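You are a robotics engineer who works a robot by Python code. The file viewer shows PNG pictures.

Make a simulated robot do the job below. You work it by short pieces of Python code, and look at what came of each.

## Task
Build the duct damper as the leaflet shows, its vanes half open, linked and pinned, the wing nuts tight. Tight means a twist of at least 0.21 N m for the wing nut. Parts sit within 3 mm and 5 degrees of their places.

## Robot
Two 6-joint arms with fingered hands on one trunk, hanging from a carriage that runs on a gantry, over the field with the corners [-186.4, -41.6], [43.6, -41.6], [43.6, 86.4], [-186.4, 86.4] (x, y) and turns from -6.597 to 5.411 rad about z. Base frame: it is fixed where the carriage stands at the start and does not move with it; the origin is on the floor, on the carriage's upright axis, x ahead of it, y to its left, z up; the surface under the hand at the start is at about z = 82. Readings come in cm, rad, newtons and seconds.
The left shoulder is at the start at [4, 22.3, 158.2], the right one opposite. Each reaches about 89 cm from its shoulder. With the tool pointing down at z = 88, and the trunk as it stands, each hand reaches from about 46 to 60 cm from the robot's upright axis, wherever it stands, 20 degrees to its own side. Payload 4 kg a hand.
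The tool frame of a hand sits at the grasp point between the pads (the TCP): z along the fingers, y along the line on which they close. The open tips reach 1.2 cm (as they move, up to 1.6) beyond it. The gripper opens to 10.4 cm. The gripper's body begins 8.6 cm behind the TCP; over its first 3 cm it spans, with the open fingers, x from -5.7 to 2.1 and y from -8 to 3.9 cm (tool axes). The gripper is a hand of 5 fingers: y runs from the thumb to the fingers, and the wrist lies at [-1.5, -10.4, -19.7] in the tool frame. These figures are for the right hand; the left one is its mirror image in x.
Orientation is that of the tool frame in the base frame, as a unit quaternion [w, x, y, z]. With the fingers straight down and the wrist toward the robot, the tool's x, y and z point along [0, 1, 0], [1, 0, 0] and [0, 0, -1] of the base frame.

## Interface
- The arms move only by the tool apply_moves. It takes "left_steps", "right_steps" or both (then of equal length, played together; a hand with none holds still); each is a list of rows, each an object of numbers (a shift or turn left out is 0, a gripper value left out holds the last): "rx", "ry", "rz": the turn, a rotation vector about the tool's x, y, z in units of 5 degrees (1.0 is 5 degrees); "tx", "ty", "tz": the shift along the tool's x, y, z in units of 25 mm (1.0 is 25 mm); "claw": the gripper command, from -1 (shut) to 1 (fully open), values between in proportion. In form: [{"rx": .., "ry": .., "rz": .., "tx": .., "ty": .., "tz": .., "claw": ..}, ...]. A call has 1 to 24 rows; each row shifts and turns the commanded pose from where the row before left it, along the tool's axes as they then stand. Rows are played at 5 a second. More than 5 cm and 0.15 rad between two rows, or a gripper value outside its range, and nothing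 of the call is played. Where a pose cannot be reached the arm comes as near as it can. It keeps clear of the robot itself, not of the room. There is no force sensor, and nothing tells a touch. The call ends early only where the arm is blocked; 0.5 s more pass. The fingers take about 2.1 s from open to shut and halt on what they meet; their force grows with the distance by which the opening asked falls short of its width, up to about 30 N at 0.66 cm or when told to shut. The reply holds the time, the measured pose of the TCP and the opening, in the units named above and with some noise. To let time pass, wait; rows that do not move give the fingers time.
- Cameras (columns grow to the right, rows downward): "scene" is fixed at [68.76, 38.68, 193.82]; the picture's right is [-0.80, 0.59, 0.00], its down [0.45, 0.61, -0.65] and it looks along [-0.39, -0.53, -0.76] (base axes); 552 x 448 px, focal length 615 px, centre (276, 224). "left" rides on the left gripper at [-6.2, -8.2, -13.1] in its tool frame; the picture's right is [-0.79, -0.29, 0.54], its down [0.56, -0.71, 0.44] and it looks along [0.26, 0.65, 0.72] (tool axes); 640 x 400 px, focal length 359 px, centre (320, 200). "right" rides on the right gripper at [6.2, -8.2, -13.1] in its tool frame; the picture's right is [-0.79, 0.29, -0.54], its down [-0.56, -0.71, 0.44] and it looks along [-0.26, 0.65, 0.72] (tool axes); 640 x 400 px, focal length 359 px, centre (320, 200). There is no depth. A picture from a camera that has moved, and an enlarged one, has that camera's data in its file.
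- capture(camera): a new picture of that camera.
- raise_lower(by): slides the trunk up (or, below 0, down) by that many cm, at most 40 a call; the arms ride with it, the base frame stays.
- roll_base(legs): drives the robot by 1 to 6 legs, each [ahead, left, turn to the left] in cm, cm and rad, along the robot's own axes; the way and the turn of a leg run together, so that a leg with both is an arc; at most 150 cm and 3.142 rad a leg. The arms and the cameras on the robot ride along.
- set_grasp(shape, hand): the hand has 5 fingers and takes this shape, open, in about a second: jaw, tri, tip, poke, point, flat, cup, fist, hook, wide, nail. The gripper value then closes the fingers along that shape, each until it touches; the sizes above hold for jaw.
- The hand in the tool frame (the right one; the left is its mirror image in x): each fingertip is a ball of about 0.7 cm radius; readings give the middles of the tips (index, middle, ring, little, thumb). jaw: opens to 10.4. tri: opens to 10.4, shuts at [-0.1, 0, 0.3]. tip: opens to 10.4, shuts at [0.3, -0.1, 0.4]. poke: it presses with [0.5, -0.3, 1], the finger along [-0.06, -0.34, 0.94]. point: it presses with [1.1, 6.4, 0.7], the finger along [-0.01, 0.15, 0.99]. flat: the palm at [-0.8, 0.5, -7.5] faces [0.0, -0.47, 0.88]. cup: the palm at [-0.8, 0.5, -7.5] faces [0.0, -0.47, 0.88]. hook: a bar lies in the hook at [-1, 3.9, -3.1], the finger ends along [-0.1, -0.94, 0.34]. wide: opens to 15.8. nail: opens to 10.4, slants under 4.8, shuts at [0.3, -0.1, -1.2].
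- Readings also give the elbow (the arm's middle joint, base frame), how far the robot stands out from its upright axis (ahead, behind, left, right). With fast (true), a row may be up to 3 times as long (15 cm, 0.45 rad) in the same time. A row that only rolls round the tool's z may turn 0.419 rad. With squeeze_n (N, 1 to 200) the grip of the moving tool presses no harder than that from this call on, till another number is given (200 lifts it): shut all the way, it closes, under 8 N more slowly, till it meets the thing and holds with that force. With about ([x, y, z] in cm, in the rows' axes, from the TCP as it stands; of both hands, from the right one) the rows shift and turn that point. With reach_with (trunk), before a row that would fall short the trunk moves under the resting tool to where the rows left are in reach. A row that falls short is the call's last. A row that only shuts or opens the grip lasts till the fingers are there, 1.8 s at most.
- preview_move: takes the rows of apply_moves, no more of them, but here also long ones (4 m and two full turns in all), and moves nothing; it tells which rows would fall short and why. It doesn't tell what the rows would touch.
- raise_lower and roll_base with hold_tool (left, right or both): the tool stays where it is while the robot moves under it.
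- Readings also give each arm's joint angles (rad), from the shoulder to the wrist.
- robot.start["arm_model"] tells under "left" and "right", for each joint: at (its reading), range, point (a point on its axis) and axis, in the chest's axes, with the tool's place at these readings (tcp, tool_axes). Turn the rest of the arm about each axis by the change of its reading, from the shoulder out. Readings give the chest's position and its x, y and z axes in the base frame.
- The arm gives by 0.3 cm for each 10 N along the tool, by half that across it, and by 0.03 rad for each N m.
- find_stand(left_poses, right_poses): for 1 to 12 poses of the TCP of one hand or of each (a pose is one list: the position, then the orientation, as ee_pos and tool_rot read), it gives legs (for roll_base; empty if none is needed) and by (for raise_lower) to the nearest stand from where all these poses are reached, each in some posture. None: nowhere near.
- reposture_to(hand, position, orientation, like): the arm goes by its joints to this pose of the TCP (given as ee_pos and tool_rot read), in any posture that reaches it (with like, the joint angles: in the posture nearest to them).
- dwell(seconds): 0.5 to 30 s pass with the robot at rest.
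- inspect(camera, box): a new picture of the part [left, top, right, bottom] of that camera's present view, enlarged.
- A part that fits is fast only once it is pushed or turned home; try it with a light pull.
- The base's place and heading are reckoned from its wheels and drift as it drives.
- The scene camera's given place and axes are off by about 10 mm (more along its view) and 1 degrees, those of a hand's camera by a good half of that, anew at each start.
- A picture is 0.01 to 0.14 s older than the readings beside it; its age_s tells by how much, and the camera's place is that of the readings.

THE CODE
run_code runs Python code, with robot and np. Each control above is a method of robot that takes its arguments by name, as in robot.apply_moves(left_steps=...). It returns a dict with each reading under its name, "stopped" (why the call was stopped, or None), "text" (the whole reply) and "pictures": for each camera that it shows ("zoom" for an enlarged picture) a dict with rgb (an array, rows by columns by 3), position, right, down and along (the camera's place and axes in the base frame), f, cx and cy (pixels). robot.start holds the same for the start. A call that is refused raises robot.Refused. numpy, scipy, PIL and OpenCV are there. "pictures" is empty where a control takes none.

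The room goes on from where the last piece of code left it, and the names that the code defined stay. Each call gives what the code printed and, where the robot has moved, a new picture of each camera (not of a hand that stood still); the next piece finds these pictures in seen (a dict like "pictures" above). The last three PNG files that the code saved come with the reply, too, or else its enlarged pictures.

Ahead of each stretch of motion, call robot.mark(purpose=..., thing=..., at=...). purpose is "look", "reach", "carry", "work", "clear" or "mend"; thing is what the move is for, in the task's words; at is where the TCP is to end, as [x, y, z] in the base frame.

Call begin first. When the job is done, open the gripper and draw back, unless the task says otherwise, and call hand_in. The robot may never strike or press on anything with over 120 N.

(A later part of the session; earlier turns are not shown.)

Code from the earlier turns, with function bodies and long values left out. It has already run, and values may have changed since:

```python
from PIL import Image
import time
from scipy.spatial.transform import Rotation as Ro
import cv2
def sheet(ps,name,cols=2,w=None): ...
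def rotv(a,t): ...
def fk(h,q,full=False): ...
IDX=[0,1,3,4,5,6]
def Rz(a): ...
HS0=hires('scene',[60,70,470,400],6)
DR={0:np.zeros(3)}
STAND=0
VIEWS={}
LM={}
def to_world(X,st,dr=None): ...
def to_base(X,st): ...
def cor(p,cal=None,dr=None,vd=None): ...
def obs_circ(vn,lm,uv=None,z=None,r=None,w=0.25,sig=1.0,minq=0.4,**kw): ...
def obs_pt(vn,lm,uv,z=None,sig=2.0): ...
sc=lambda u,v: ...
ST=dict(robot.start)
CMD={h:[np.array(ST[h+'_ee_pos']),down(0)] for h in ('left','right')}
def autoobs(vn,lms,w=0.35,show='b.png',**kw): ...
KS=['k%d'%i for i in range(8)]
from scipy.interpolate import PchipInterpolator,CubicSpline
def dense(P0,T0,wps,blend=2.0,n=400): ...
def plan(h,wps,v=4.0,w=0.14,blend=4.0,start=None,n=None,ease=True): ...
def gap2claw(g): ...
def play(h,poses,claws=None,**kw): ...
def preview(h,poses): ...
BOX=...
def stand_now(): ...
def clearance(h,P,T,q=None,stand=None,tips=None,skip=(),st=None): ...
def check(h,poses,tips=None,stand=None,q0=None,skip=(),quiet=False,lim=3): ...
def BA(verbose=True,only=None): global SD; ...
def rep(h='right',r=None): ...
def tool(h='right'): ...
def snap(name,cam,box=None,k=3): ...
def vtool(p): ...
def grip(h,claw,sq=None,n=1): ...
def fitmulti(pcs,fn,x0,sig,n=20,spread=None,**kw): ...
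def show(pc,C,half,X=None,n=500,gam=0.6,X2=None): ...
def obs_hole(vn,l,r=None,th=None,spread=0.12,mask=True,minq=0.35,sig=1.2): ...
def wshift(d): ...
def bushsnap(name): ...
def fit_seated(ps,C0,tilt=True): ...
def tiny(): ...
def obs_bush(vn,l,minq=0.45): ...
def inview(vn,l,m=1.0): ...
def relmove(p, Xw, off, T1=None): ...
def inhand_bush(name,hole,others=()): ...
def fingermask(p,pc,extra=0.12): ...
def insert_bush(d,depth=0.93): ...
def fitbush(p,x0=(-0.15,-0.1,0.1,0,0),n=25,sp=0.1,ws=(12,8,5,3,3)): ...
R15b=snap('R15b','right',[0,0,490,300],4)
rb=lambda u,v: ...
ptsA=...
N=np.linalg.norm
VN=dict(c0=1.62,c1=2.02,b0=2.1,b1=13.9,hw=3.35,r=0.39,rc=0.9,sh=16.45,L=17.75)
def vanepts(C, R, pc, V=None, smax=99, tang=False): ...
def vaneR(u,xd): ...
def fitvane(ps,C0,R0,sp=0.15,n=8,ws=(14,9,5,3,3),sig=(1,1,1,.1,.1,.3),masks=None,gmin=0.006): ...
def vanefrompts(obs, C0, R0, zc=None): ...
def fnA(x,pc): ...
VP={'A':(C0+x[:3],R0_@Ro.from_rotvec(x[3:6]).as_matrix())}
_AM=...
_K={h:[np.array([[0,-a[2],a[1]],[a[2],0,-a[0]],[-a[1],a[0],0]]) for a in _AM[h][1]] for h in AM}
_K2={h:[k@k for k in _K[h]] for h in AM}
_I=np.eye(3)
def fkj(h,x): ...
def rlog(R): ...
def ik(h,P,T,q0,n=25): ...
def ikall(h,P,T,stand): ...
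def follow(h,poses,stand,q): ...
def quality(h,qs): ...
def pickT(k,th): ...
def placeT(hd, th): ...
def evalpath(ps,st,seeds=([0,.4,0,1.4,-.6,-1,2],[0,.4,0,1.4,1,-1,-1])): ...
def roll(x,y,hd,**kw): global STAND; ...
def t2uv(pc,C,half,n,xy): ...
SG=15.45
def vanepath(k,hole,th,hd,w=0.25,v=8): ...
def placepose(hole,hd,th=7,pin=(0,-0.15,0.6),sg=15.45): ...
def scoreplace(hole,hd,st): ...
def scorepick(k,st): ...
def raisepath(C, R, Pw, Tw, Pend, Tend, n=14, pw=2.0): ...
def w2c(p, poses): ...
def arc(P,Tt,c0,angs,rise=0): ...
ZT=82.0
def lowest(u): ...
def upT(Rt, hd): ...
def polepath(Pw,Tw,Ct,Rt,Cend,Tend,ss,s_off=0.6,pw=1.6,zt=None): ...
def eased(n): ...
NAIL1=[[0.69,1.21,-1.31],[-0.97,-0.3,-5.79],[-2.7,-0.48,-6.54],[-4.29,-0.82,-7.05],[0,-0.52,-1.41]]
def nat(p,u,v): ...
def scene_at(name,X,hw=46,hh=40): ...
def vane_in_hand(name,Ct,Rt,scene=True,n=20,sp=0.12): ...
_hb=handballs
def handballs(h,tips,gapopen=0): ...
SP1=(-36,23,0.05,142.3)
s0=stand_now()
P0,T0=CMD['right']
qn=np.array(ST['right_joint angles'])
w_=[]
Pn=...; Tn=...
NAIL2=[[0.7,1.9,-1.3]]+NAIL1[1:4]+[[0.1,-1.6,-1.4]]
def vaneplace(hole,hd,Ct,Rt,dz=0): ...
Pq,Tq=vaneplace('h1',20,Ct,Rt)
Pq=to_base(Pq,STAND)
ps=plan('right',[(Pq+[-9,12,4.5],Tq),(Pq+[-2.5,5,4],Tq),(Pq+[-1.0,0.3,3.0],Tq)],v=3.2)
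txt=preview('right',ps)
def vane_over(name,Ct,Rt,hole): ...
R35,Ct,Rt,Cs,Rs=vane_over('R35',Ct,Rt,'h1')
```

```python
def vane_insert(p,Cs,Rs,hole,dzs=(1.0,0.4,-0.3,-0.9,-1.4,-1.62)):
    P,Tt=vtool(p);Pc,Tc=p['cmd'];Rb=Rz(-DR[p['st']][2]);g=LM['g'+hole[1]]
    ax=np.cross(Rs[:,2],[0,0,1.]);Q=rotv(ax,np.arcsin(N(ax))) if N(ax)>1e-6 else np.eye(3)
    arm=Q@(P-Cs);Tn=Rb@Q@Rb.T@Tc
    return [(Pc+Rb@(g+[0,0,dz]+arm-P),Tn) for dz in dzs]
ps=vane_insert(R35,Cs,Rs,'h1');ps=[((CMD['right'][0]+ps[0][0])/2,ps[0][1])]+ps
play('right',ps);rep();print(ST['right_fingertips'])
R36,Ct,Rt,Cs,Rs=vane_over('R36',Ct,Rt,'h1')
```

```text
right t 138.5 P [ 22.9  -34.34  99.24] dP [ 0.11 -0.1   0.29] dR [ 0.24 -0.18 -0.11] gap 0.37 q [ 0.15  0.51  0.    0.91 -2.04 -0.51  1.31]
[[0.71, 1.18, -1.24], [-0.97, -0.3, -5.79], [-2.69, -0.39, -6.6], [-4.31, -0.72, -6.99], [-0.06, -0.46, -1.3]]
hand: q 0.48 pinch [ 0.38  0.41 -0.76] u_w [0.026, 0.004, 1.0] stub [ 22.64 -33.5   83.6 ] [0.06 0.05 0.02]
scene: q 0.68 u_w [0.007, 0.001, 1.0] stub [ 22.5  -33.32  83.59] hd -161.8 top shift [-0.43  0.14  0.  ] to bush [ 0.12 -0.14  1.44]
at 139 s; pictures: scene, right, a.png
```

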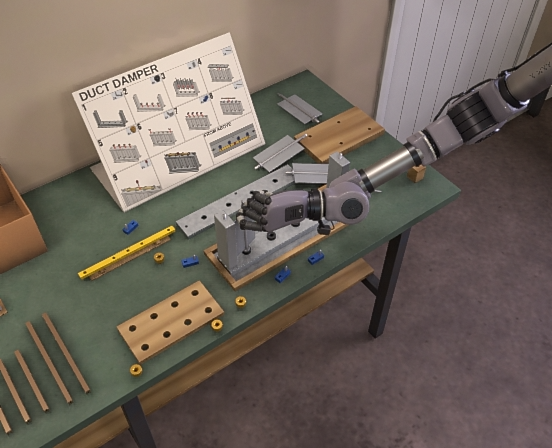

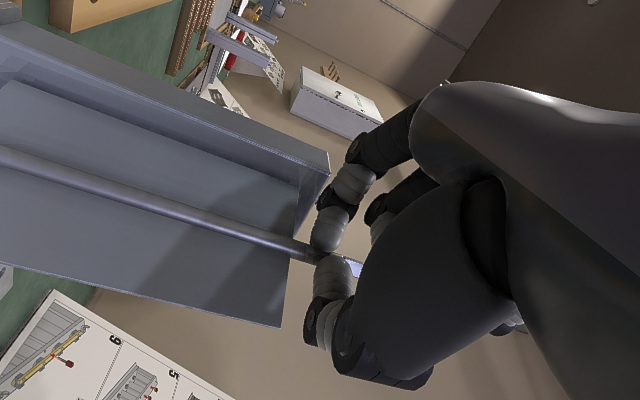

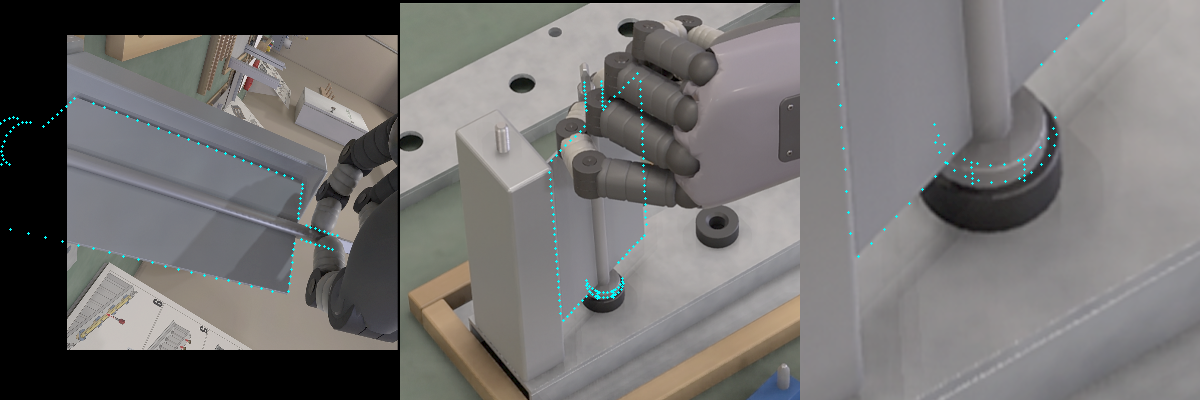

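```python
P0,T0=CMD['right'];back=-T0[:,2]*[1,1,0];back/=N(back)
robot.mark(purpose='clear',thing='vane',at=[round(float(a),1) for a in P0+back*5])
play('right',[(P0+[0,0,-0.1],T0)]);grip('right',gap2claw(2.0))
ps=plan('right',[(P0+back*1.5+[0,0,0.4],T0),(P0+back*5+[-0.5,0,2],T0)],v=2.0);play('right',ps);rep()
def vane_standing(name,hole,hd,sv=None):
    g=LM['g'+hole[1]];sv=sv or scene_at(name,g+[0,0,7],46,46);sp=cor(sv);C0=g-[0,0,VN['c0']];R0=Rz(np.radians(hd))
    pose=lambda x:(C0+x[:3],Ro.from_rotvec([x[3],x[4],0]).as_matrix()@R0@Rz(x[5]))
    fn=lambda x,pc:vanepts(*pose(x),pc)
    x,q,sd=fitmulti([sp],fn,np.zeros(6),[.03,.03,.2,.05,.05,.5],n=30,spread=[0,0,.05,.012,.012,.12],ws=(8,5,3,3),gmin=0.006);C,R=pose(x)
    print(hole,'q %.2f'%q,'dz %.2f'%x[2],'top off',(R[:,2]*16)[:2],'hd %.1f'%(hd+np.degrees(x[5])))
    return C,R,show(sp,C+R[:,2]*9,9.5,vanepts(C,R,sp)[0],450)
C,R,im=vane_standing('S12','h1',18);Image.fromarray(im).save('a.png');STV={'h1':(C,R)}
BOX['vane1']=(LM['g1']-[3.3,1.5,0],LM['g1']+[3.3,1.5,12.4]);BOX['shaft1']=(LM['g1']-[.4,.4,0],LM['g1']+[.4,.4,16.2])
NP=np.array([0.42,-0.2,-1.33]);SG=15.55
C,R=VP['A'];TA=pickT('A',0);PA=to_base(C+R[:,2]*SG-TA@NP,STAND);P0,T0=CMD['right']
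Tm=lambda s:(Ro.from_matrix(T0)*Ro.from_rotvec(s*rlog(T0.T@TA))).as_matrix()
ps=plan('right',[(np.array([8,-26,106.]),Tm(0.3)),(np.array([-6,-36,106.]),Tm(0.7)),(PA+[0,3,12],TA),(PA+[0,0,3.8],TA)],v=4.5,blend=6);check('right',ps,tips=NAIL2,lim=5);print(preview('right',ps)[:150])
```

```text
right t 142.2 P [ 20.32 -29.6  101.06] dP [-0.05  0.02  0.11] dR [ 0.47 -0.02 -0.08] gap 2.01 q [ 0.02  0.45  0.    1.17 -1.77 -0.54  0.98]
h1 q 0.81 dz -0.16 top off [-0.39 -0.26] hd 18.2
rows 19 ikerr 27.11 maxdq 0.69 qend [-1.15  1.8   0.    1.22  0.22 -0.28  3.  ] min|q6| 0.28 margin 0.00(j1) []
right hand would fall short: row 12, 13, 14, 15, 16 (row 12: the arm can't take that pose from this posture; short by 2.6 cm and 0.105 rad; another po
at 142 s; pictures: scene, right, a.png
```

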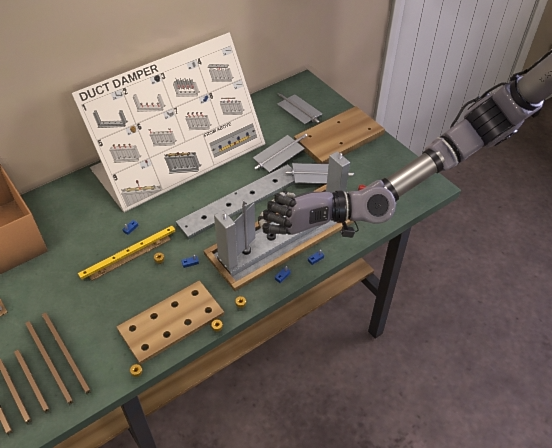

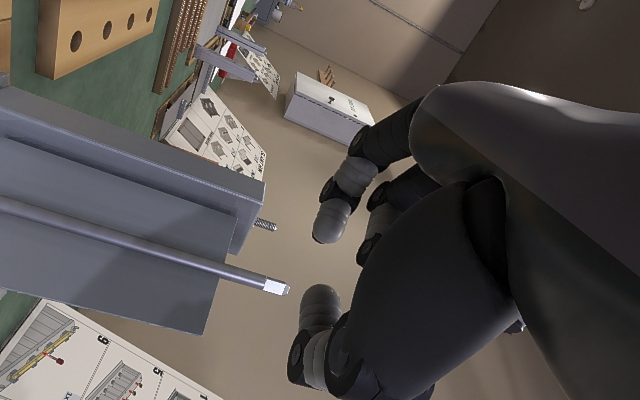

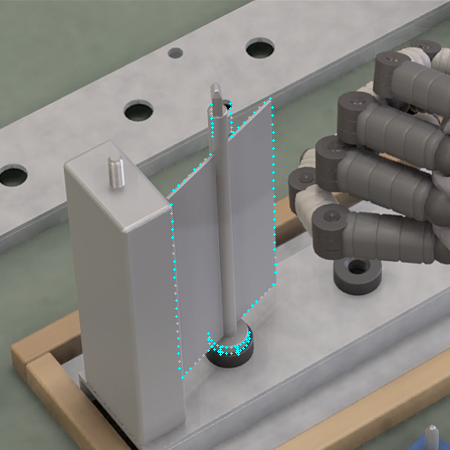

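```python
R37=snap('R37','right',[0,0,330,350],4);pc=cor(R37)
T=autoobs('R37',[l for l in KS if inview('R37',l)],show=None,w=0.5)
T+=[show(pc,LM['sR'],1.5,np.array([LM['sR']]),300)]
sheet(T,'b.png',cols=6)
def jpath(h,qs,stand=None,n=200):
    x,y,hd,z=stand or stand_now();qs=np.array(qs);d=np.r_[0,np.cumsum(np.abs(np.diff(qs,axis=0)).max(1))]
    u=np.linspace(0,d[-1],n);Q=PchipInterpolator(d,qs)(u) if len(qs)>2 else np.array([qs[0]+(qs[1]-qs[0])*s/d[-1] for s in u])
    out=[]
    for q in Q:
        p,t=fk(h,q);out.append((Rz(hd)@p+[x,y,z],Rz(hd)@t))
    return out
def jplan(h,qs,tail=(),v=4.5,w=0.143,start=None,stand=None):
    ps=jpath(h,qs,stand,n=40);P0,T0=start or CMD[h];dP=P0-ps[0][0];dR=rlog(T0@ps[0][1].T)
    ps=[(p+dP*(1-s),Ro.from_rotvec(dR*(1-s)).as_matrix()@t) for (p,t),s in zip(ps,np.linspace(0,1,len(ps)))]
    wps=ps[1:]+list(tail);P,Q=dense(P0,T0,wps,blend=0,n=500)
    m=14;k=np.hanning(2*m+3)[1:-1];k/=k.sum()
    def sm(A):
        B=np.r_[2*A[0]-A[m:0:-1],A,2*A[-1]-A[-2:-m-2:-1]];return np.stack([np.convolve(B[:,j],k,'valid') for j in range(A.shape[1])],1)
    q4=Q.as_quat()
    for i in range(1,len(q4)):
        if q4[i]@q4[i-1]<0: q4[i]*=-1
    P=sm(P);Tm_=Ro.from_quat(sm(q4)).as_matrix()
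    return plan(h,[(P[i],Tm_[i]) for i in range(8,495,8)]+[wps[-1]],v=v,w=w,blend=0,start=(P0,T0))
def qat(h,P,T,seed,stand=None):
    x,y,hd,z=stand or stand_now();q,e=ik(h,Rz(-hd)@(np.array(P)-[x,y,z]),Rz(-hd)@T,seed,60);assert e<0.1,(e,q);return q
qn=np.array(ST['right_joint angles'])
for dz in (0,4,10): print(dz,[q.round(2).tolist() for q in ikall('right',PA+[0,0,dz],TA,stand_now())])
C,R=VP['C'];TC=pickT('C',0);PC=to_base(C+R[:,2]*SG-TC@NP,STAND)
for dz in (0,4,10): print('C',dz,[q.round(2).tolist() for q in ikall('right',PC+[0,0,dz],TC,stand_now())])
```

```text
0 [[-0.11, 0.8, 0.0, 0.74, 0.26, -0.66, 1.45], [-0.07, 0.97, 0.0, 0.51, -2.47, 0.54, -2.1]]
4 [[-0.32, 0.92, 0.0, 1.0, 0.35, -0.77, 1.57], [-0.28, 1.09, 0.0, 0.75, -2.41, 0.65, -1.93]]
10 [[-0.66, 1.19, 0.0, 1.28, 0.52, -0.79, 1.84], [-0.59, 1.33, 0.0, 0.97, -2.2, 0.66, -1.72]]
C 0 [[-0.31, 0.64, 0.0, 1.3, 0.11, -1.38, 2.19], [-0.3, 0.89, 0.0, 1.19, -2.77, 1.3, -1.06]]
C 4 [[-0.41, 0.74, 0.0, 1.49, 0.22, -1.48, 2.25], [-0.39, 1.01, 0.0, 1.33, -2.65, 1.36, -0.99]]
C 10 [[-0.59, 0.99, 0.0, 1.73, 0.44, -1.54, 2.43], [-0.56, 1.25, 0.0, 1.49, -2.42, 1.37, -0.85]]
at 142 s; pictures: b.png
```

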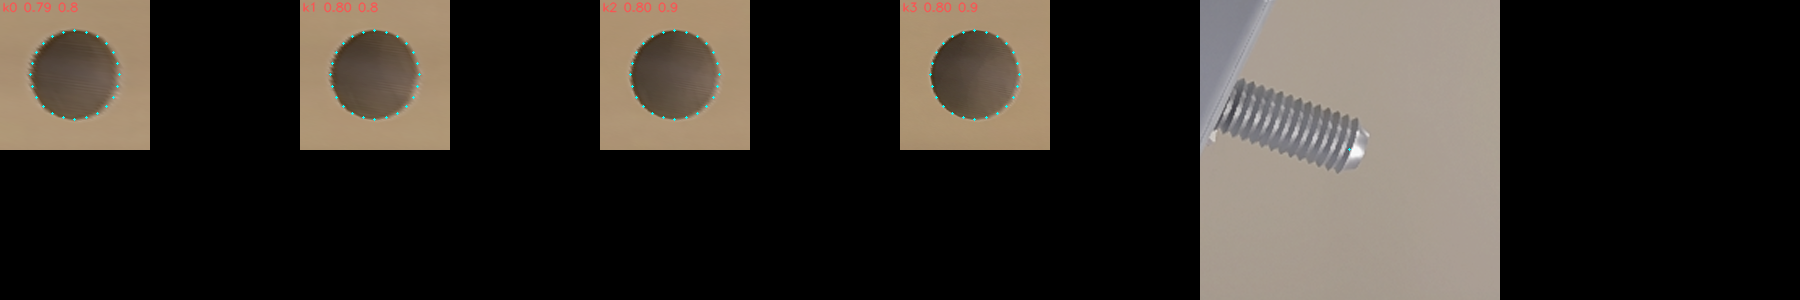

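```python
obs_pt('R37','sR',t2uv(pc,LM['sR'],1.5,300,(162,151)),sig=2.0);BA()
pc=cor(R37);sp=cor(VIEWS['S12']);C,R,q,sd=fitvane([R37,VIEWS['S12']],*STV['h1'],sp=0.08,n=10,masks=[fingermask(R37,pc),None]);print(q,C-LM['g1'],R[:,2]*16,np.degrees(np.arctan2(R[1,0],R[0,0])))
sheet([show(pc,C+R[:,2]*12,7,vanepts(C,R,pc)[0],450),show(sp,C+R[:,2]*9,9,vanepts(C,R,sp)[0],450)],'a.png')
C,R=VP['A'];PA=to_base(C+R[:,2]*SG-TA@NP,STAND)
qA=qat('right',PA+[0,1,10],TA,[-0.66,1.19,0,1.28,0.52,-0.79,1.84])
for via in ([[-0.35,0.75,0,1.65,-0.9,-0.7,1.2]],[[-0.45,0.8,0,1.75,-0.7,-0.8,1.2]],[]):
    ps=jplan('right',[qn]+via+[qA],tail=[(PA+[0,0,3.8],TA)]);check('right',ps,tips=NAIL2,lim=8);print(np.array([p for p,t in ps[::3]]).round(0).tolist())
```

```text
rms 0.39 n 152 worst [('R14', 'b3', 2.5), ('R14', 'y2', 2.0), ('R1', 'y2', 1.7), ('S0', 'b3', 1.6)] tips [-0.5  1.4  1.  -0.8  0.1  1.4]
scene [ 1.03  0.45 -0.36] [-0.2  -0.05 -0.49] sd [0.2  0.23 0.1 ] [0.09 0.08 0.06]
right [ 0.34 -0.03  0.56] [-0.24 -0.12  0.57] sd [0.03 0.03 0.03] [0.05 0.05 0.06]
stand 1 [0.04 0.08] -0.07 sd [0.08 0.11]
stand 2 [ 0.01 -0.17] 0.06 sd [0.16 0.22]
  vd R20 [ 0.04 -0.04  0.04] [-0.   -0.04 -0.04]
  vd R23 [ 0.01 -0.01  0.03] [ 0.01 -0.02 -0.01]
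  vd R37 [ 0.   -0.   -0.04] [0.01 0.01 0.  ]
0.45384615384615384 [ 0.02  0.11 -1.64] [-0.36 -0.28 15.99] 18.34370388508915
rows 20 ikerr 0.01 maxdq 0.21 qend [-0.32  0.92  0.    1.    0.35 -0.77  1.57] min|q6| 0.56 margin 0.43(j1) [(0.9, 'postL', 'nailj', 10), (2.4, 'studL', 'thumb', 10), (4.3, 'shaft1', 'tip0', 0), (4.8, 'vane1', 'tip4', 0), (5.5, 'table', 'tip0', 19)]
[[19.0, -30.0, 102.0], [15.0, -32.0, 107.0], [10.0, -35.0, 103.0], [5.0, -39.0, 98.0], [-1.0, -44.0, 94.0], [-7.0, -51.0, 92.0], [-11.0, -56.0, 88.0]]
rows 20 ikerr 0.01 maxdq 0.21 qend [-0.32  0.92  0.    1.    0.35 -0.77  1.57] min|q6| 0.57 margin 0.43(j1) [(-0.5, 'postL', 'nailj', 10), (0.5, 'studL', 'thumb', 10), (4.5, 'shaft1', 'tip0', 0), (5.2, 'vane1', 'tip4', 0), (5.5, 'table', 'tip0', 19)]
[[19.0, -30.0, 103.0], [13.0, -32.0, 107.0], [9.0, -34.0, 104.0], [4.0, -37.0, 97.0], [-2.0, -42.0, 93.0], [-8.0, -50.0, 92.0], [-11.0, -56.0, 88.0]]
rows 18 ikerr 0.00 maxdq 0.21 qend [-0.32  0.92  0.    1.    0.35 -0.77  1.57] min|q6| 0.55 margin 0.46(j1) [(-1.4, 'studL', 'cam', 8), (-1.3, 'postL', 'j6', 4), (1.4, 'vane1', 'nailj', 1), (2.1, 'shaft1', 'nailj', 1), (5.0, 'postR', 'nailj', 0)]
[[19.0, -31.0, 100.0], [12.0, -40.0, 97.0], [5.0, -47.0, 95.0], [-1.0, -52.0, 94.0], [-7.0, -55.0, 93.0], [-11.0, -55.0, 92.0]]
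at 142 s; pictures: a.png
```

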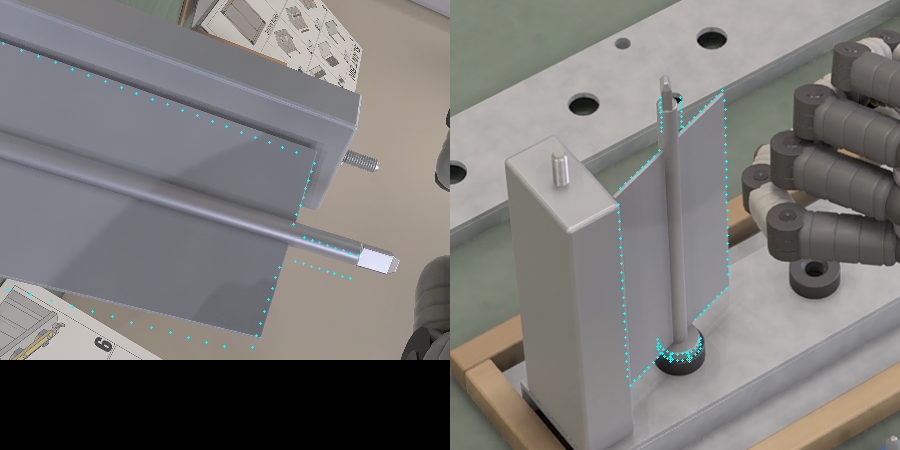

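```python
def jplan(h,qs,tail=(),v=4.5,w=0.143,start=None,stand=None,bump=(0,0,0),pk=0.5,head=()):
    ps=jpath(h,qs,stand,n=40);P0,T0=start or CMD[h];Ps,Ts=head[-1] if len(head) else (P0,T0);dP=Ps-ps[0][0];dR=rlog(Ts@ps[0][1].T);e=np.log(0.5)/np.log(pk)
    ps=[(p+dP*(1-s)+np.array(bump)*np.sin(np.pi*s**e),Ro.from_rotvec(dR*(1-s)).as_matrix()@t) for (p,t),s in zip(ps,np.linspace(0,1,len(ps)))]
    wps=list(head)+ps[1:]+list(tail);P,Q=dense(P0,T0,wps,blend=0,n=500)
    m=14;k=np.hanning(2*m+3)[1:-1];k/=k.sum()
    def sm(A):
        B=np.r_[2*A[0]-A[m:0:-1],A,2*A[-1]-A[-2:-m-2:-1]];return np.stack([np.convolve(B[:,j],k,'valid') for j in range(A.shape[1])],1)
    q4=Q.as_quat()
    for i in range(1,len(q4)):
        if q4[i]@q4[i-1]<0: q4[i]*=-1
    P=sm(P);Tm_=Ro.from_quat(sm(q4)).as_matrix()
    return plan(h,[(P[i],Tm_[i]) for i in range(8,495,8)]+[wps[-1]],v=v,w=w,blend=0,start=(P0,T0))
ps=jplan('right',[qn,[-0.35,0.75,0,1.55,-0.9,-0.7,1.2],qA],tail=[(PA+[0,0,3.8],TA)],bump=(0,0,7.5),pk=0.55);check('right',ps,tips=NAIL2,lim=8);txt=preview('right',ps);print(txt[:100]);print(np.array([p for p,t in ps[::3]]).round(0).tolist())
assert txt.startswith('every') and min(clearance('right',*p,tips=NAIL2)[0][0] for p in ps)>3
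robot.mark(purpose='reach',thing='vane',at=[round(float(a),1) for a in PA])
play('right',ps,[gap2claw(1.9)]*len(ps));rep();print(ST['right_fingertips'])
R38=snap('R38','right',[0,0,520,400],3);pc=cor(R38)
T=[obs_hole('R38',l) for l in ('t1','t2','t3','t4') if inview('R38',l)]+[obs_circ('R38',l,w=0.3) for l in ('v0','v1','v2') if inview('R38',l)]
BA();pc=cor(R38)
C,R,q,sd=fitvane([R38,HS0,R15b],*VP['A'],sp=0.05,n=6,masks=[fingermask(R38,pc),None,None]);print(q,C+R[:,2]*SG,VP['A'][0]+VP['A'][1][:,2]*SG);VP['A']=(C,R)
sheet([show(pc,C+R[:,2]*12,7,vanepts(C,R,pc)[0],450)]+T,'a.png',cols=4)
```

```text
rows 19 ikerr 4.36 maxdq 0.46 qend [-0.32  0.92  0.    1.    0.35 -0.77  1.57] min|q6| 0.56 margin 0.10(j1) [(4.0, 'shaft1', 'tip0', 0), (4.9, 'vane1', 'tip4', 0), (5.5, 'table', 'tip0', 18), (6.0, 'postL', 'j6', 18), (6.3, 'leaf1', 'nailj', 18)]
right hand would fall short: row 8, 9, 10, 11, 12, 14 (row 8: the arm can't take that pose from this
[[19.0, -31.0, 103.0], [13.0, -35.0, 109.0], [8.0, -39.0, 107.0], [1.0, -44.0, 102.0], [-4.0, -48.0, 98.0], [-10.0, -54.0, 94.0], [-11.0, -56.0, 87.0]]
Traceback (most recent call last):
  File "code81", line 14, in <module>
    assert txt.startswith('every') and min(clearance('right',*p,tips=NAIL2)[0][0] for p in ps)>3
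           ^^^^^^^^^^^^^^^^^^^^^^^^^^^^^^^^^^^^^^^^^^^^^^^^^^^^^^^^^^^^^^^^^^^^^^^^^^^^^^^^^^^^^
AssertionError
at 142 s; pictures: scene
```

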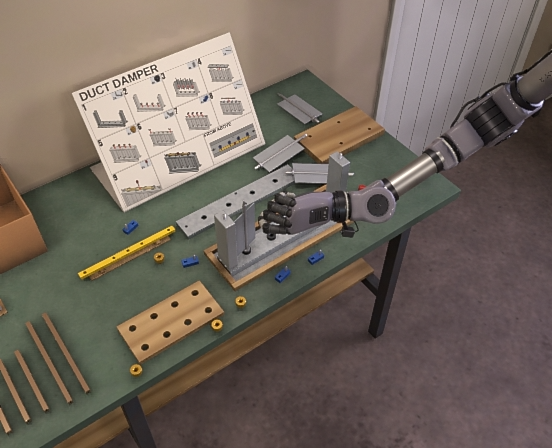

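```python
open('jp.py','w').write('''
def fkb(h,X):
    # batch FK; X (n,6) -> tcp, R, elbow, j6 block, shoulder
    pt,ax,at,tcp,ta,rg=_AM[h];n=len(X);R=np.tile(_I,(n,1,1));t=np.zeros((n,3));ps=[];As=[]
    for i in range(6):
        ps.append(R@pt[i]+t);As.append(R@ax[i]);d=(X[:,i]-at[i])[:,None,None];Ri=_I+np.sin(d)*_K[h][i]+(1-np.cos(d))*_K2[h][i]
        t=t+np.einsum('nij,nj->ni',R,pt[i]-Ri@pt[i]);R=R@Ri
    e=ps[3]+As[3]*((ps[4]-ps[3])*As[3]).sum(1,keepdims=True)
    return R@tcp+t,R@ta,ps[2],e,ps[1]
def clearb(h,X,stand,HB,skip=()):
    x,y,hd,z=stand;P,T,el,j6,sh=fkb(h,X);c,r=HB
    C=P[:,None]+np.einsum('nij,kj->nki',T,c);s=np.linspace(0,1,6)[None,:,None]
    A=np.concatenate([j6[:,None],el[:,None]*(1-s)+j6[:,None]*s],1);ra=np.r_[5.2,6-2*np.linspace(0,1,6)]
    Cb=np.concatenate([C,A],1);rr=np.r_[r,ra];Cw=Cb@Rz(hd).T+[x,y,z]
    lo=np.array([b[0] for k,b in BOX.items() if k not in skip],float);hi=np.array([b[1] for k,b in BOX.items() if k not in skip],float)
    d=np.linalg.norm(np.maximum(np.maximum(lo[None,None]-Cw[:,:,None],Cw[:,:,None]-hi[None,None]),0),axis=3)-rr[None,:,None]
    # own trunk, roughly
    dt=np.linalg.norm(np.maximum(np.maximum(np.array([-11,-13,-44])-Cb,Cb-np.array([11,13,10])),0),axis=2)-rr
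    return np.minimum(d.min((1,2)),dt.min(1)+1),P@Rz(hd).T+[x,y,z],Rz(hd)@T
def hbarr(h,tips,extra=()):
    B=handballs(h,tips);B=[b for i,b in enumerate(B) if not(b[2][0]=='f' and i%2)]+[(c,r,'x') for c,r in extra]
    return np.array([b[0] for b in B]),np.array([b[1] for b in B])
def vaneballs(Ct,Rt):
    return [(Ct+Rt@[x,0,z],1.2) for x in (-2.4,0,2.4) for z in (3,6,9,12.8)]+[(Ct+Rt@[0,0,0.5],0.6)]
def jopt(h,q0,q1,HB,stand=None,want=3.5,nv=2,iters=40,pop=40,up=None,skip=(),seed=0,init=None,upw=60):
    stand=stand or stand_now();a=np.array(q0)[IDX];b=np.array(q1)[IDX];rg=_AM[h][5].copy();rg[1,0]=-0.12;rg[2,0]=0.3
    u=np.linspace(0,1,28);kn=np.linspace(0,1,nv+2);W=CubicSpline(kn,np.eye(nv+2),bc_type='natural')(u)
    base=a+(b-a)*kn[1:-1,None];c0=clearb(h,np.array([a,b]),stand,HB,skip)[0]
    need=np.minimum(want,np.minimum(c0[0]+u*25,c0[1]+(1-u)*25))
    def cost(v,full=False):
        X=W@np.vstack([a,base+v.reshape(nv,6),b]);d,P,T=clearb(h,X,stand,HB,skip)
        dr=np.arccos(np.clip((np.einsum('nij,nij->n',T[1:],T[:-1])-1)/2,-1,1));dp=np.linalg.norm(np.diff(P,axis=0),axis=1)
        c=np.sqrt((dp/4.5)**2+(dr/0.143)**2).sum()+0.5*np.abs(np.diff(X,axis=0)).sum()+3*(np.maximum(need-d,0)**2).sum()
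        c+=200*(np.maximum(0.15-np.minimum(X-rg[:,0],rg[:,1]-X),0)[1:-1]**2).sum()+200*(np.maximum(0.4-np.abs(X[:,4]),0)**2).sum()+100*(np.maximum(X[:,1]-1.25,0)**2).sum()
        if up is not None: c+=upw*((1-(T@up)[:,2])).sum()
        return (c,X,d,P) if full else c
    rng=np.random.default_rng(seed);m=np.zeros(nv*6) if init is None else np.array(init,float).ravel();sg=np.full(nv*6,0.22);best=(cost(m),m)
    for it in range(iters):
        V=m+rng.normal(size=(pop,nv*6))*sg;V[0]=best[1];cs=np.array([cost(v) for v in V]);o=np.argsort(cs)[:pop//5]
        if cs[o[0]]<best[0]: best=(cs[o[0]],V[o[0]].copy())
        m=V[o].mean(0);sg=0.6*sg+0.4*(V[o].std(0)+0.01)
    c,X,d,P=cost(best[1],True);Q=np.zeros((len(X),7));Q[:,IDX]=X
    print('jopt cost %.1f'%c,'min slack %.1f'%(d-need).min(),'path',P[::4].round(0).tolist());return Q
''')
exec(open('jp.py').read())
t0=time.time();qA=qat('right',PA+[0,0,7],TA,qA)
Q=jopt('right',qn,qA,hbarr('right',NAIL2),want=4);print(time.time()-t0)
ps=jplan('right',Q,tail=[(PA+[0,0,3.8],TA)]);check('right',ps,tips=NAIL2,lim=8);txt=preview('right',ps);print(txt[:100])
```

```text
jopt cost 20.9 min slack -0.1 path [[20.0, -30.0, 101.0], [15.0, -32.0, 102.0], [10.0, -35.0, 102.0], [6.0, -41.0, 101.0], [2.0, -46.0, 101.0], [-2.0, -51.0, 98.0], [-7.0, -55.0, 93.0]]
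8.210612058639526
rows 18 ikerr 0.00 maxdq 0.15 qend [-0.32  0.92  0.    1.    0.35 -0.77  1.57] min|q6| 0.59 margin 0.66(j1) [(3.9, 'postL', 'nailj', 6), (4.3, 'studL', 'j6', 9), (4.3, 'vane1', 'tip4', 0), (4.4, 'shaft1', 'tip0', 0), (5.5, 'table', 'tip0', 17)]
every row is in reach
right fingertips at the last pose, as now bent (base frame): [[-10.2, -57.8, 8
at 142 s; pictures: scene
```

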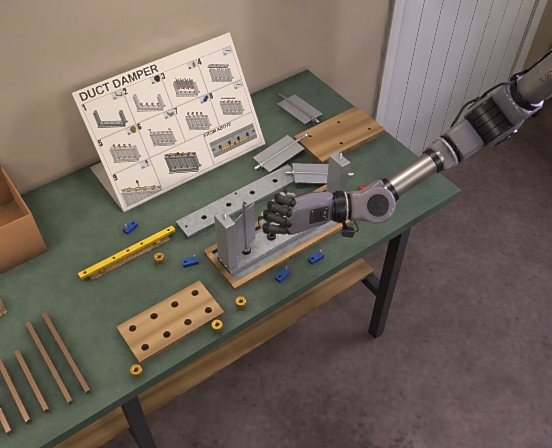

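```python
robot.mark(purpose='reach',thing='vane',at=[round(float(a),1) for a in PA])
play('right',ps,[gap2claw(1.9)]*len(ps));rep();print(ST['right_fingertips'])
R38=snap('R38','right',[0,0,520,400],3);pc=cor(R38)
T=[obs_hole('R38',l) for l in ('t1','t2','t3','t4') if inview('R38',l)]+[obs_circ('R38',l,w=0.3) for l in ('v0','v1','v2') if inview('R38',l)]
BA();pc=cor(R38)
C,R,q,sd=fitvane([R38,HS0,R15b],*VP['A'],sp=0.05,n=6,masks=[fingermask(R38,pc),None,None]);print(q,C+R[:,2]*SG,VP['A'][0]+VP['A'][1][:,2]*SG);VP['A']=(C,R)
sheet([show(pc,C+R[:,2]*12,7,vanepts(C,R,pc)[0],450)]+T,'a.png',cols=4)
```

```text
right t 146.3 P [-10.96 -56.17  86.85] dP [-0.08  0.09 -0.06] dR [0.49 0.01 0.03] gap 2.01 q [-0.32  0.92  0.    1.    0.36 -0.77  1.57]
[[0.71, 1.56, -1.15], [-0.9, -0.41, -4.68], [-2.57, -0.65, -5.6], [-4.17, -0.93, -6.18], [0.02, -1.73, -1.3]]
rms 0.39 n 152 worst [('R14', 'b3', 2.5), ('R14', 'y2', 2.0), ('R1', 'y2', 1.7), ('S0', 'b3', 1.6)] tips [-0.5  1.4  1.  -0.8  0.1  1.4]
scene [ 1.03  0.45 -0.36] [-0.2  -0.05 -0.49] sd [0.2  0.23 0.1 ] [0.09 0.08 0.06]
right [ 0.34 -0.03  0.56] [-0.24 -0.12  0.57] sd [0.03 0.03 0.03] [0.05 0.05 0.06]
stand 1 [0.04 0.08] -0.07 sd [0.08 0.11]
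stand 2 [ 0.01 -0.17] 0.06 sd [0.16 0.22]
  vd R20 [ 0.04 -0.04  0.04] [-0.   -0.04 -0.04]
  vd R23 [ 0.01 -0.01  0.03] [ 0.01 -0.02 -0.01]
  vd R37 [ 0.   -0.   -0.04] [0.01 0.01 0.  ]
0.7333333333333333 [-10.3  -56.15  84.52] [-10.39 -56.18  84.44]
at 146 s; pictures: scene, right, a.png
```

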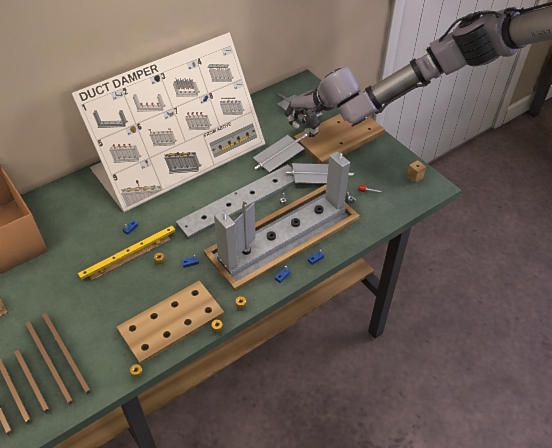

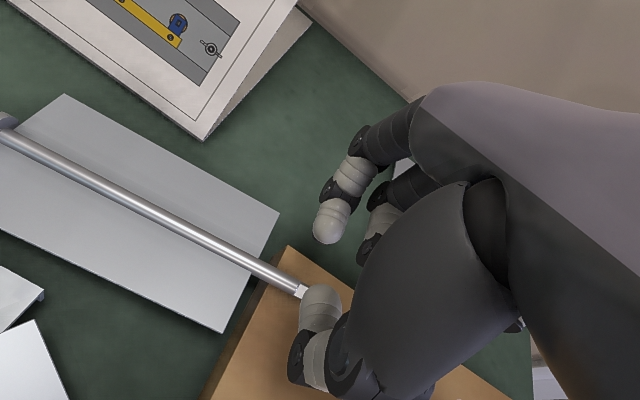

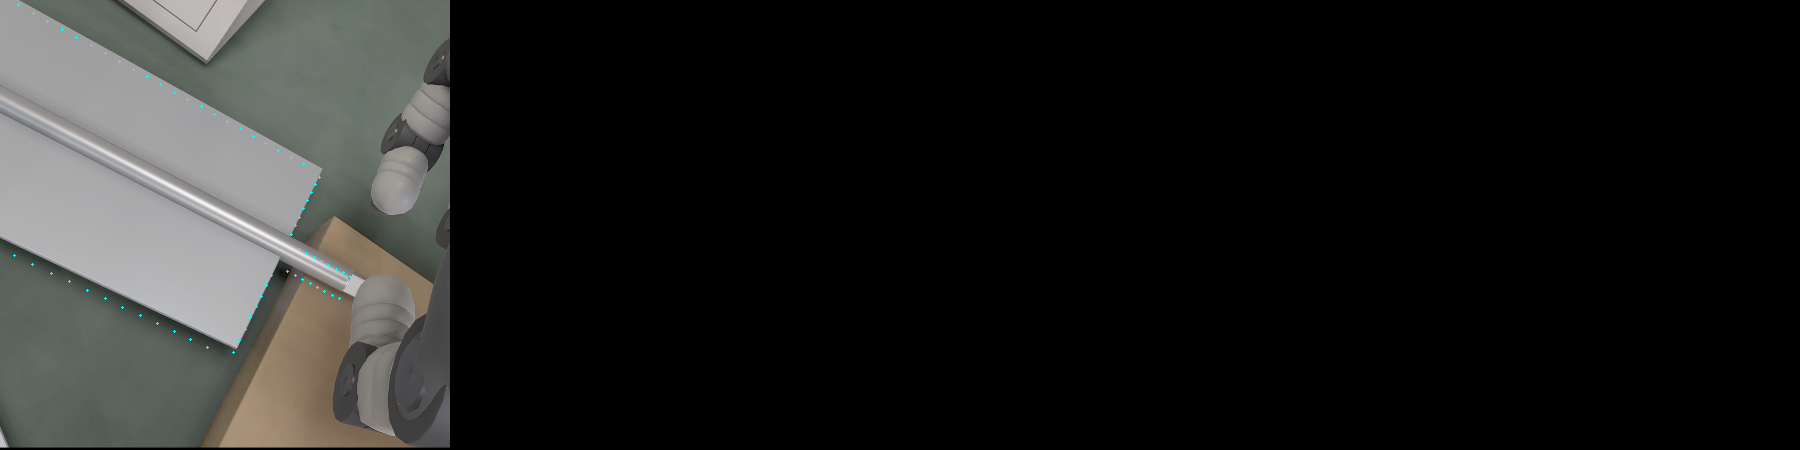

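```python
def corner(vn,uv,win=7):
    g=cv2.cvtColor(VIEWS[vn]['rgb'],cv2.COLOR_RGB2GRAY).astype(np.float32);c=np.array([[uv]],np.float32)
    c=cv2.cornerSubPix(g,c,(win,win),(-1,-1),(3,30,0.01))[0,0];return c if N(c-uv)<win else np.array(uv)
for l,a,b,c in [('Ac0',*ptsA['c0'],(65,94)),('Ac1',*ptsA['c1'],(280,212)),('Ac2',*ptsA['c2'],(222,332)),('vc',sc(305,300),rb(340,33),(287,245))]:
    obs_pt('S0',l,corner('S0',a,4),83.8);obs_pt('R15b',l,corner('R15b',b,4));obs_pt('R38',l,corner('R38',nat(R38,*c)))
BA();pc=cor(R38)
C,R,q,sd=fitvane([R38,HS0,R15b],*VP['A'],sp=0.05,n=6,masks=[fingermask(R38,pc),None,None]);print(q,C+R[:,2]*SG,LM['vc']);VP['A']=(C,R)
Image.fromarray(show(pc,C+R[:,2]*12,7,vanepts(C,R,pc)[0],450)).save('b.png')
assert q>0.75
G=C+R[:,2]*15.7;NP=np.array([0.42,-0.12,-1.28]);Pg,Tg=relmove(R38,np.r_[G[:2],84.0+0.7],NP,pickT('A',0))
ps=plan('right',[(Pg,Tg)],n=4);play('right',ps);rep();print(ST['right_fingertips'])
grip('right',-1,6,n=2);rep();print(ST['right_fingertips'])
P,Tt=tool();P=to_world(P,STAND);Tt=Rz(DR[STAND][2])@Tt
R39,Ct,Rt,C,R=vane_in_hand('R39',Tt.T@(C-P),Tt.T@R,scene=False,n=10,sp=0.05);Image.fromarray(show(cor(R39),P+Tt@NP,2.6,None,400)).save('c.png')
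```

```text
rms 0.38 n 164 worst [('R14', 'b3', 2.6), ('R14', 'y2', 2.0), ('R1', 'y2', 1.6), ('S0', 'b3', 1.6)] tips [-0.4  1.3  1.1 -1.   0.2  1.3]
scene [ 1.01  0.51 -0.36] [-0.18 -0.05 -0.49] sd [0.19 0.22 0.1 ] [0.09 0.08 0.06]
right [ 0.33 -0.02  0.57] [-0.23 -0.12  0.57] sd [0.03 0.03 0.03] [0.05 0.05 0.05]
stand 1 [0.03 0.05] -0.06 sd [0.08 0.11]
stand 2 [0.12 0.07] -0.09 sd [0.14 0.11]
  vd R23 [ 0.01 -0.    0.03] [ 0.01 -0.02 -0.01]
  vd R37 [-0.   -0.02 -0.04] [0.   0.01 0.01]
  vd R38 [ 0.    0.02 -0.01] [ 0. -0. -0.]
0.8487179487179487 [-10.38 -56.24  84.46] [ -9.91 -58.36  84.03]
right t 147.4 P [-10.91 -56.32  83.5 ] dP [-0.04  0.2   0.  ] dR [ 0.25 -0.06 -0.08] gap 2.06 q [-0.15  0.82  0.    0.78  0.26 -0.67  1.47]
[[0.71, 1.56, -1.15], [-0.9, -0.41, -4.68], [-2.57, -0.65, -5.6], [-4.17, -0.93, -6.18], [0.02, -1.73, -1.3]]
right t 148.5 P [-10.92 -56.36  83.47] dP [-0.05  0.16 -0.03] dR [ 0.21 -0.06 -0.23] gap 0.61 q [-0.14  0.81  0.    0.78  0.26 -0.67  1.48]
[[0.72, 0.83, -1.23], [-0.9, -0.41, -4.68], [-2.57, -0.65, -5.6], [-4.17, -0.93, -6.18], [-0.03, -1.2, -1.38]]
q 0.55/0.55 pinch pt [ 0.5  -0.13 -0.99] u_t [-0.99  0.01 -0.11] x_t [0. 1. 0.] u_w [-0.992, -0.051, 0.113] stub [  5.   -55.37  82.71]
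at 148 s; pictures: scene, right, b.png, a.png, c.png
```

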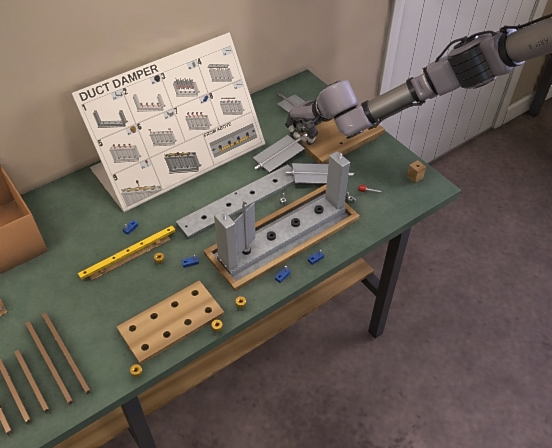

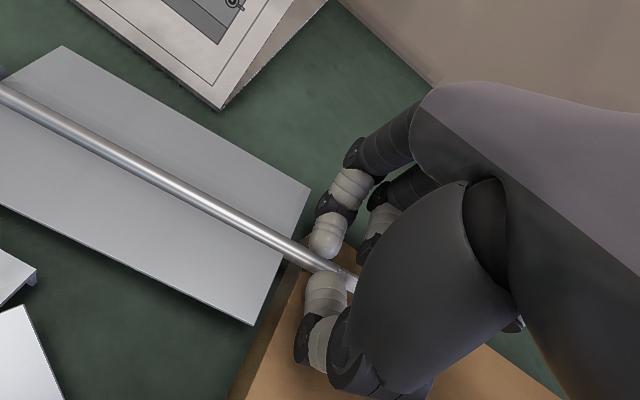

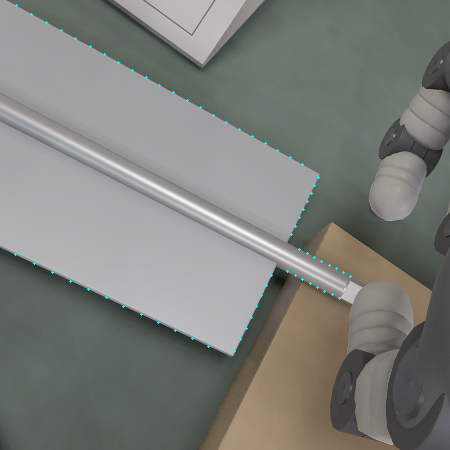

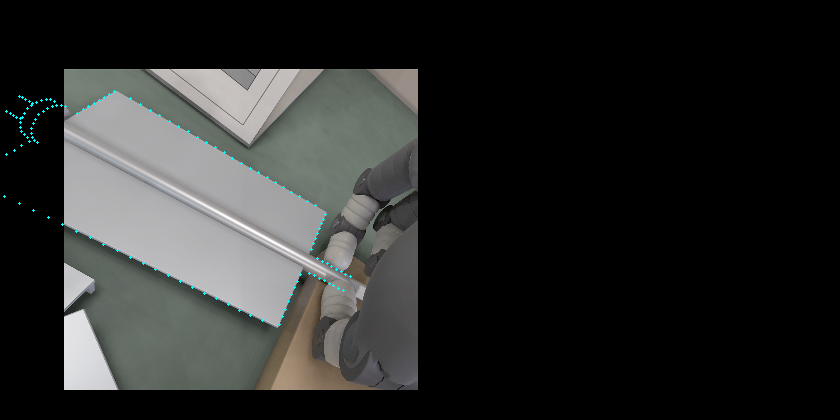

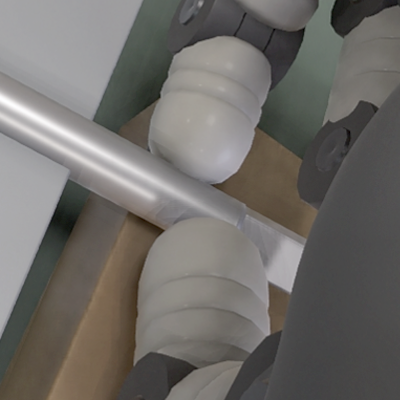

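```python
def polepath(Pw,Tw,Ct,Rt,Cend,Tend,ss,s_off=0.6,pw=1.6,zt=None,py=2.0):
    C0=Pw+Tw@Ct;out=[];zt=ZT if zt is None else zt
    yaw=np.arctan2(Tend[1,1],Tend[0,1])-np.arctan2(Tw[1,1],Tw[0,1]);yaw=(yaw+np.pi)%(2*np.pi)-np.pi
    rv=rlog(Tw.T@Rz(-yaw)@Tend);z00=C0[2]-zt-lowest(Tw@Rt[:,2])
    for s in ss:
        T=Rz(yaw*s**py)@Tw@Ro.from_rotvec(rv*s).as_matrix();u=T@Rt[:,2];k=np.clip((s-s_off)/(1-s_off),0,1)
        c=C0+(Cend-C0)*s**pw;c[2]=(zt+lowest(u)+z00*(1-s)+0.15*s)*(1-k**1.5)+Cend[2]*k**1.5
        out.append((c-T@Ct,T))
    return out
def skewed(Ct,Rt,deg=8):
    # the vane as it will settle in the nail pinch
    G=Ct+Rt[:,2]*SG;R2=rotv([0,0,1],-np.radians(deg))@Rt;return G-R2[:,2]*SG,R2
P,Tt=vtool(R39);qn=np.array(ST['right_joint angles']);st=stand_now();HBn=hbarr('right',NAIL1);Cs_,Rs_=skewed(Ct,Rt);print(Rs_[:,2]);out=[]
for hd in (-50,-30,-10,10):
  for ce in ([5,-55,85],[8,-54,86],[5,-53,87],[10,-52,88]):
    for py in (1.5,2.5):
        ps=polepath(P,Tt,Ct,Rt,np.array(ce,float),upT(Rt,hd),eased(14),py=py);qs,e=follow('right',ps,st,qn)
        if e<0.3: out.append((round(float(clearb('right',qs[3:,IDX],st,HBn,('table',))[0].min()),1),round(quality('right',qs),2),hd,ce,py,qs[-1].round(2).tolist()))
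for o in sorted(out,reverse=True)[:10]: print(o)
```

```text
[-0.98  0.14 -0.11]
(0.4, np.float64(-0.03), 10, [5, -55, 85], 1.5, [-0.23, 0.92, 0.0, 0.88, -1.68, -0.52, 1.42])
(0.0, np.float64(-0.09), -30, [5, -53, 87], 1.5, [0.19, 0.63, 0.0, 0.81, -1.04, -1.04, 0.51])
(-0.2, np.float64(-0.15), 10, [8, -54, 86], 1.5, [-0.15, 0.89, 0.0, 0.88, -1.65, -0.48, 1.31])
(-0.4, np.float64(0.1), 10, [5, -53, 87], 1.5, [-0.34, 0.94, 0.0, 1.05, -1.43, -0.57, 1.21])
(-0.5, np.float64(-0.07), 10, [10, -52, 88], 1.5, [-0.15, 0.87, 0.0, 0.99, -1.45, -0.49, 1.07])
(-1.2, np.float64(-0.32), -30, [5, -55, 85], 1.5, [0.28, 0.63, 0.0, 0.59, -1.16, -0.94, 0.65])
(-1.3, np.float64(-0.08), 10, [5, -53, 87], 2.5, [-0.34, 0.94, 0.0, 1.05, -1.43, -0.57, 1.21])
(-1.3, np.float64(-0.32), 10, [5, -55, 85], 2.5, [-0.23, 0.92, 0.0, 0.88, -1.68, -0.52, 1.42])
(-1.6, np.float64(-0.19), -10, [10, -52, 88], 1.5, [0.08, 0.69, 0.0, 0.93, -1.13, -0.75, 0.58])
(-3.2, np.float64(-0.07), -10, [5, -55, 85], 1.5, [-0.03, 0.75, 0.0, 0.86, -1.21, -0.71, 0.8])
at 148 s; pictures: none, as the robot has not moved
```

```python
ps=polepath(P,Tt,Ct,Rt,np.array([5,-55,85.]),upT(Rt,10),eased(14),py=1.5);check('right',ps,tips=NAIL1)
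out=[];t0=time.time()
for hd in (-70,-45,-20,5,20):
  for cx in (-7,-2,4):
   for cy,cz in ((-55,86),(-55,92),(-51,96)):
    for py in (1.0,1.6):
      for pw in (1.0,2.0):
        ce=[cx,cy,cz];ps=polepath(P,Tt,Ct,Rt,np.array(ce,float),upT(Rt,hd),eased(12),py=py,pw=pw,s_off=0.5);qs,e=follow('right',ps,st,qn)
        if e<0.3 and quality('right',qs)>0.1: out.append((round(float(clearb('right',qs[2:,IDX],st,HBn,('table',))[0].min()),1),round(float(quality('right',qs)),2),hd,ce,py,pw,qs[-1].round(2).tolist()))
for o in sorted(out,reverse=True)[:12]: print(o)
```

```text
rows 14 ikerr 0.01 maxdq 0.30 qend [-0.23  0.92  0.    0.88 -1.68 -0.52  1.42] min|q6| 0.49 margin 0.28(j4) [(0.3, 'postL', 'j6', 10), (1.5, 'studL', 'j6', 10), (2.2, 'leaf2', 'nailj', 4), (2.8, 'table', 'tip0', 0)]
(3.5, 0.31, 20, [-7, -55, 86], 1.6, 1.0, [-0.84, 1.14, 0.0, 1.05, -1.64, -0.83, 1.82])
(3.3, 0.38, -20, [-7, -55, 92], 1.0, 1.0, [-0.66, 1.09, 0.0, 1.44, -0.59, -1.21, 0.81])
(3.2, 0.4, 5, [-7, -55, 86], 1.6, 1.0, [-0.75, 1.05, 0.0, 1.17, -1.24, -0.84, 1.37])
(3.1, 0.11, -45, [4, -51, 96], 1.0, 2.0, [0.28, 0.66, 0.0, 1.01, -0.87, -1.4, 0.23])
(2.7, 0.29, 20, [-2, -55, 86], 1.6, 1.0, [-0.64, 1.1, 0.0, 1.0, -1.75, -0.69, 1.79])
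(2.7, 0.12, -20, [4, -51, 96], 1.6, 2.0, [-0.15, 0.85, 0.0, 1.39, -0.71, -1.16, 0.33])
(2.6, 0.26, -70, [-7, -55, 92], 1.0, 1.0, [0.37, 0.71, 0.0, 0.63, -0.77, -1.55, 0.44])
(2.6, 0.21, -70, [-7, -55, 92], 1.6, 1.0, [0.37, 0.71, 0.0, 0.63, -0.77, -1.55, 0.44])
(2.5, 0.26, 5, [-2, -55, 92], 1.6, 1.0, [-0.89, 1.29, 0.0, 1.33, -0.92, -0.93, 1.28])
(2.5, 0.25, -45, [-2, -51, 96], 1.0, 2.0, [0.01, 0.77, 0.0, 1.28, -0.7, -1.52, 0.27])
(2.5, 0.17, 5, [-2, -55, 92], 1.6, 2.0, [-0.89, 1.29, 0.0, 1.33, -0.92, -0.93, 1.28])
(2.4, 0.29, -45, [-7, -51, 96], 1.6, 2.0, [-0.25, 0.9, 0.0, 1.46, -0.53, -1.63, 0.39])
at 148 s; pictures: none, as the robot has not moved
```

```python
Cend=np.array([-6,-54.3,86.5]);ps=w2c(R39,polepath(P,Tt,Ct,Rt,Cend,upT(Rt,5),eased(18),py=1.6,pw=1.1,s_off=0.6))
check('right',ps,tips=NAIL1);txt=preview('right',ps);print(txt[:100],max(np.linalg.norm(rlog(ps[i][1].T@ps[i+1][1])) for i in range(17)));assert txt.startswith('every')
if max(np.linalg.norm(rlog(ps[i][1].T@ps[i+1][1])) for i in range(17))>0.148:
    ps=plan('right',ps,blend=0,w=0.14,v=2.2);print(len(ps))
robot.mark(purpose='carry',thing='vane',at=[15.6,-33.4,99])
play('right',ps);rep();print(ST['right_fingertips'])
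R40,Ct,Rt,C,R=vane_in_hand('R40',Cs_,Rs_,scene=False,n=30,sp=0.15)
```

```text
rows 18 ikerr 0.01 maxdq 0.19 qend [-0.75  1.06  0.    1.2  -1.21 -0.84  1.33] min|q6| 0.72 margin 0.40(j1) [(2.2, 'postL', 'j6', 11), (2.7, 'table', 'tip0', 0)]
every row is in reach
right fingertips at the last pose, as now bent (base frame): [[-5.1, -54.2, 10 0.16890991804561512
18
right t 153.1 P [ -5.77 -55.54 102.41] dP [-0.05 -0.03 -0.05] dR [ 0.51 -0.29 -0.18] gap 0.19 q [-0.75  1.07  0.    1.2  -1.2  -0.84  1.33]
[[0.55, 0.54, -1.22], [-1.04, -0.13, -5.96], [-2.67, -0.5, -6.62], [-4.32, -0.71, -6.98], [0.03, -1.04, -1.32]]
q 0.36/0.36 pinch pt [ 0.81 -0.53 -1.2 ] u_t [-0.98  0.13 -0.17] x_t [0.11 0.98 0.15] u_w [0.118, 0.058, 0.991] stub [ -8.24 -55.19  86.33]
at 153 s; pictures: scene, right, a.png
```

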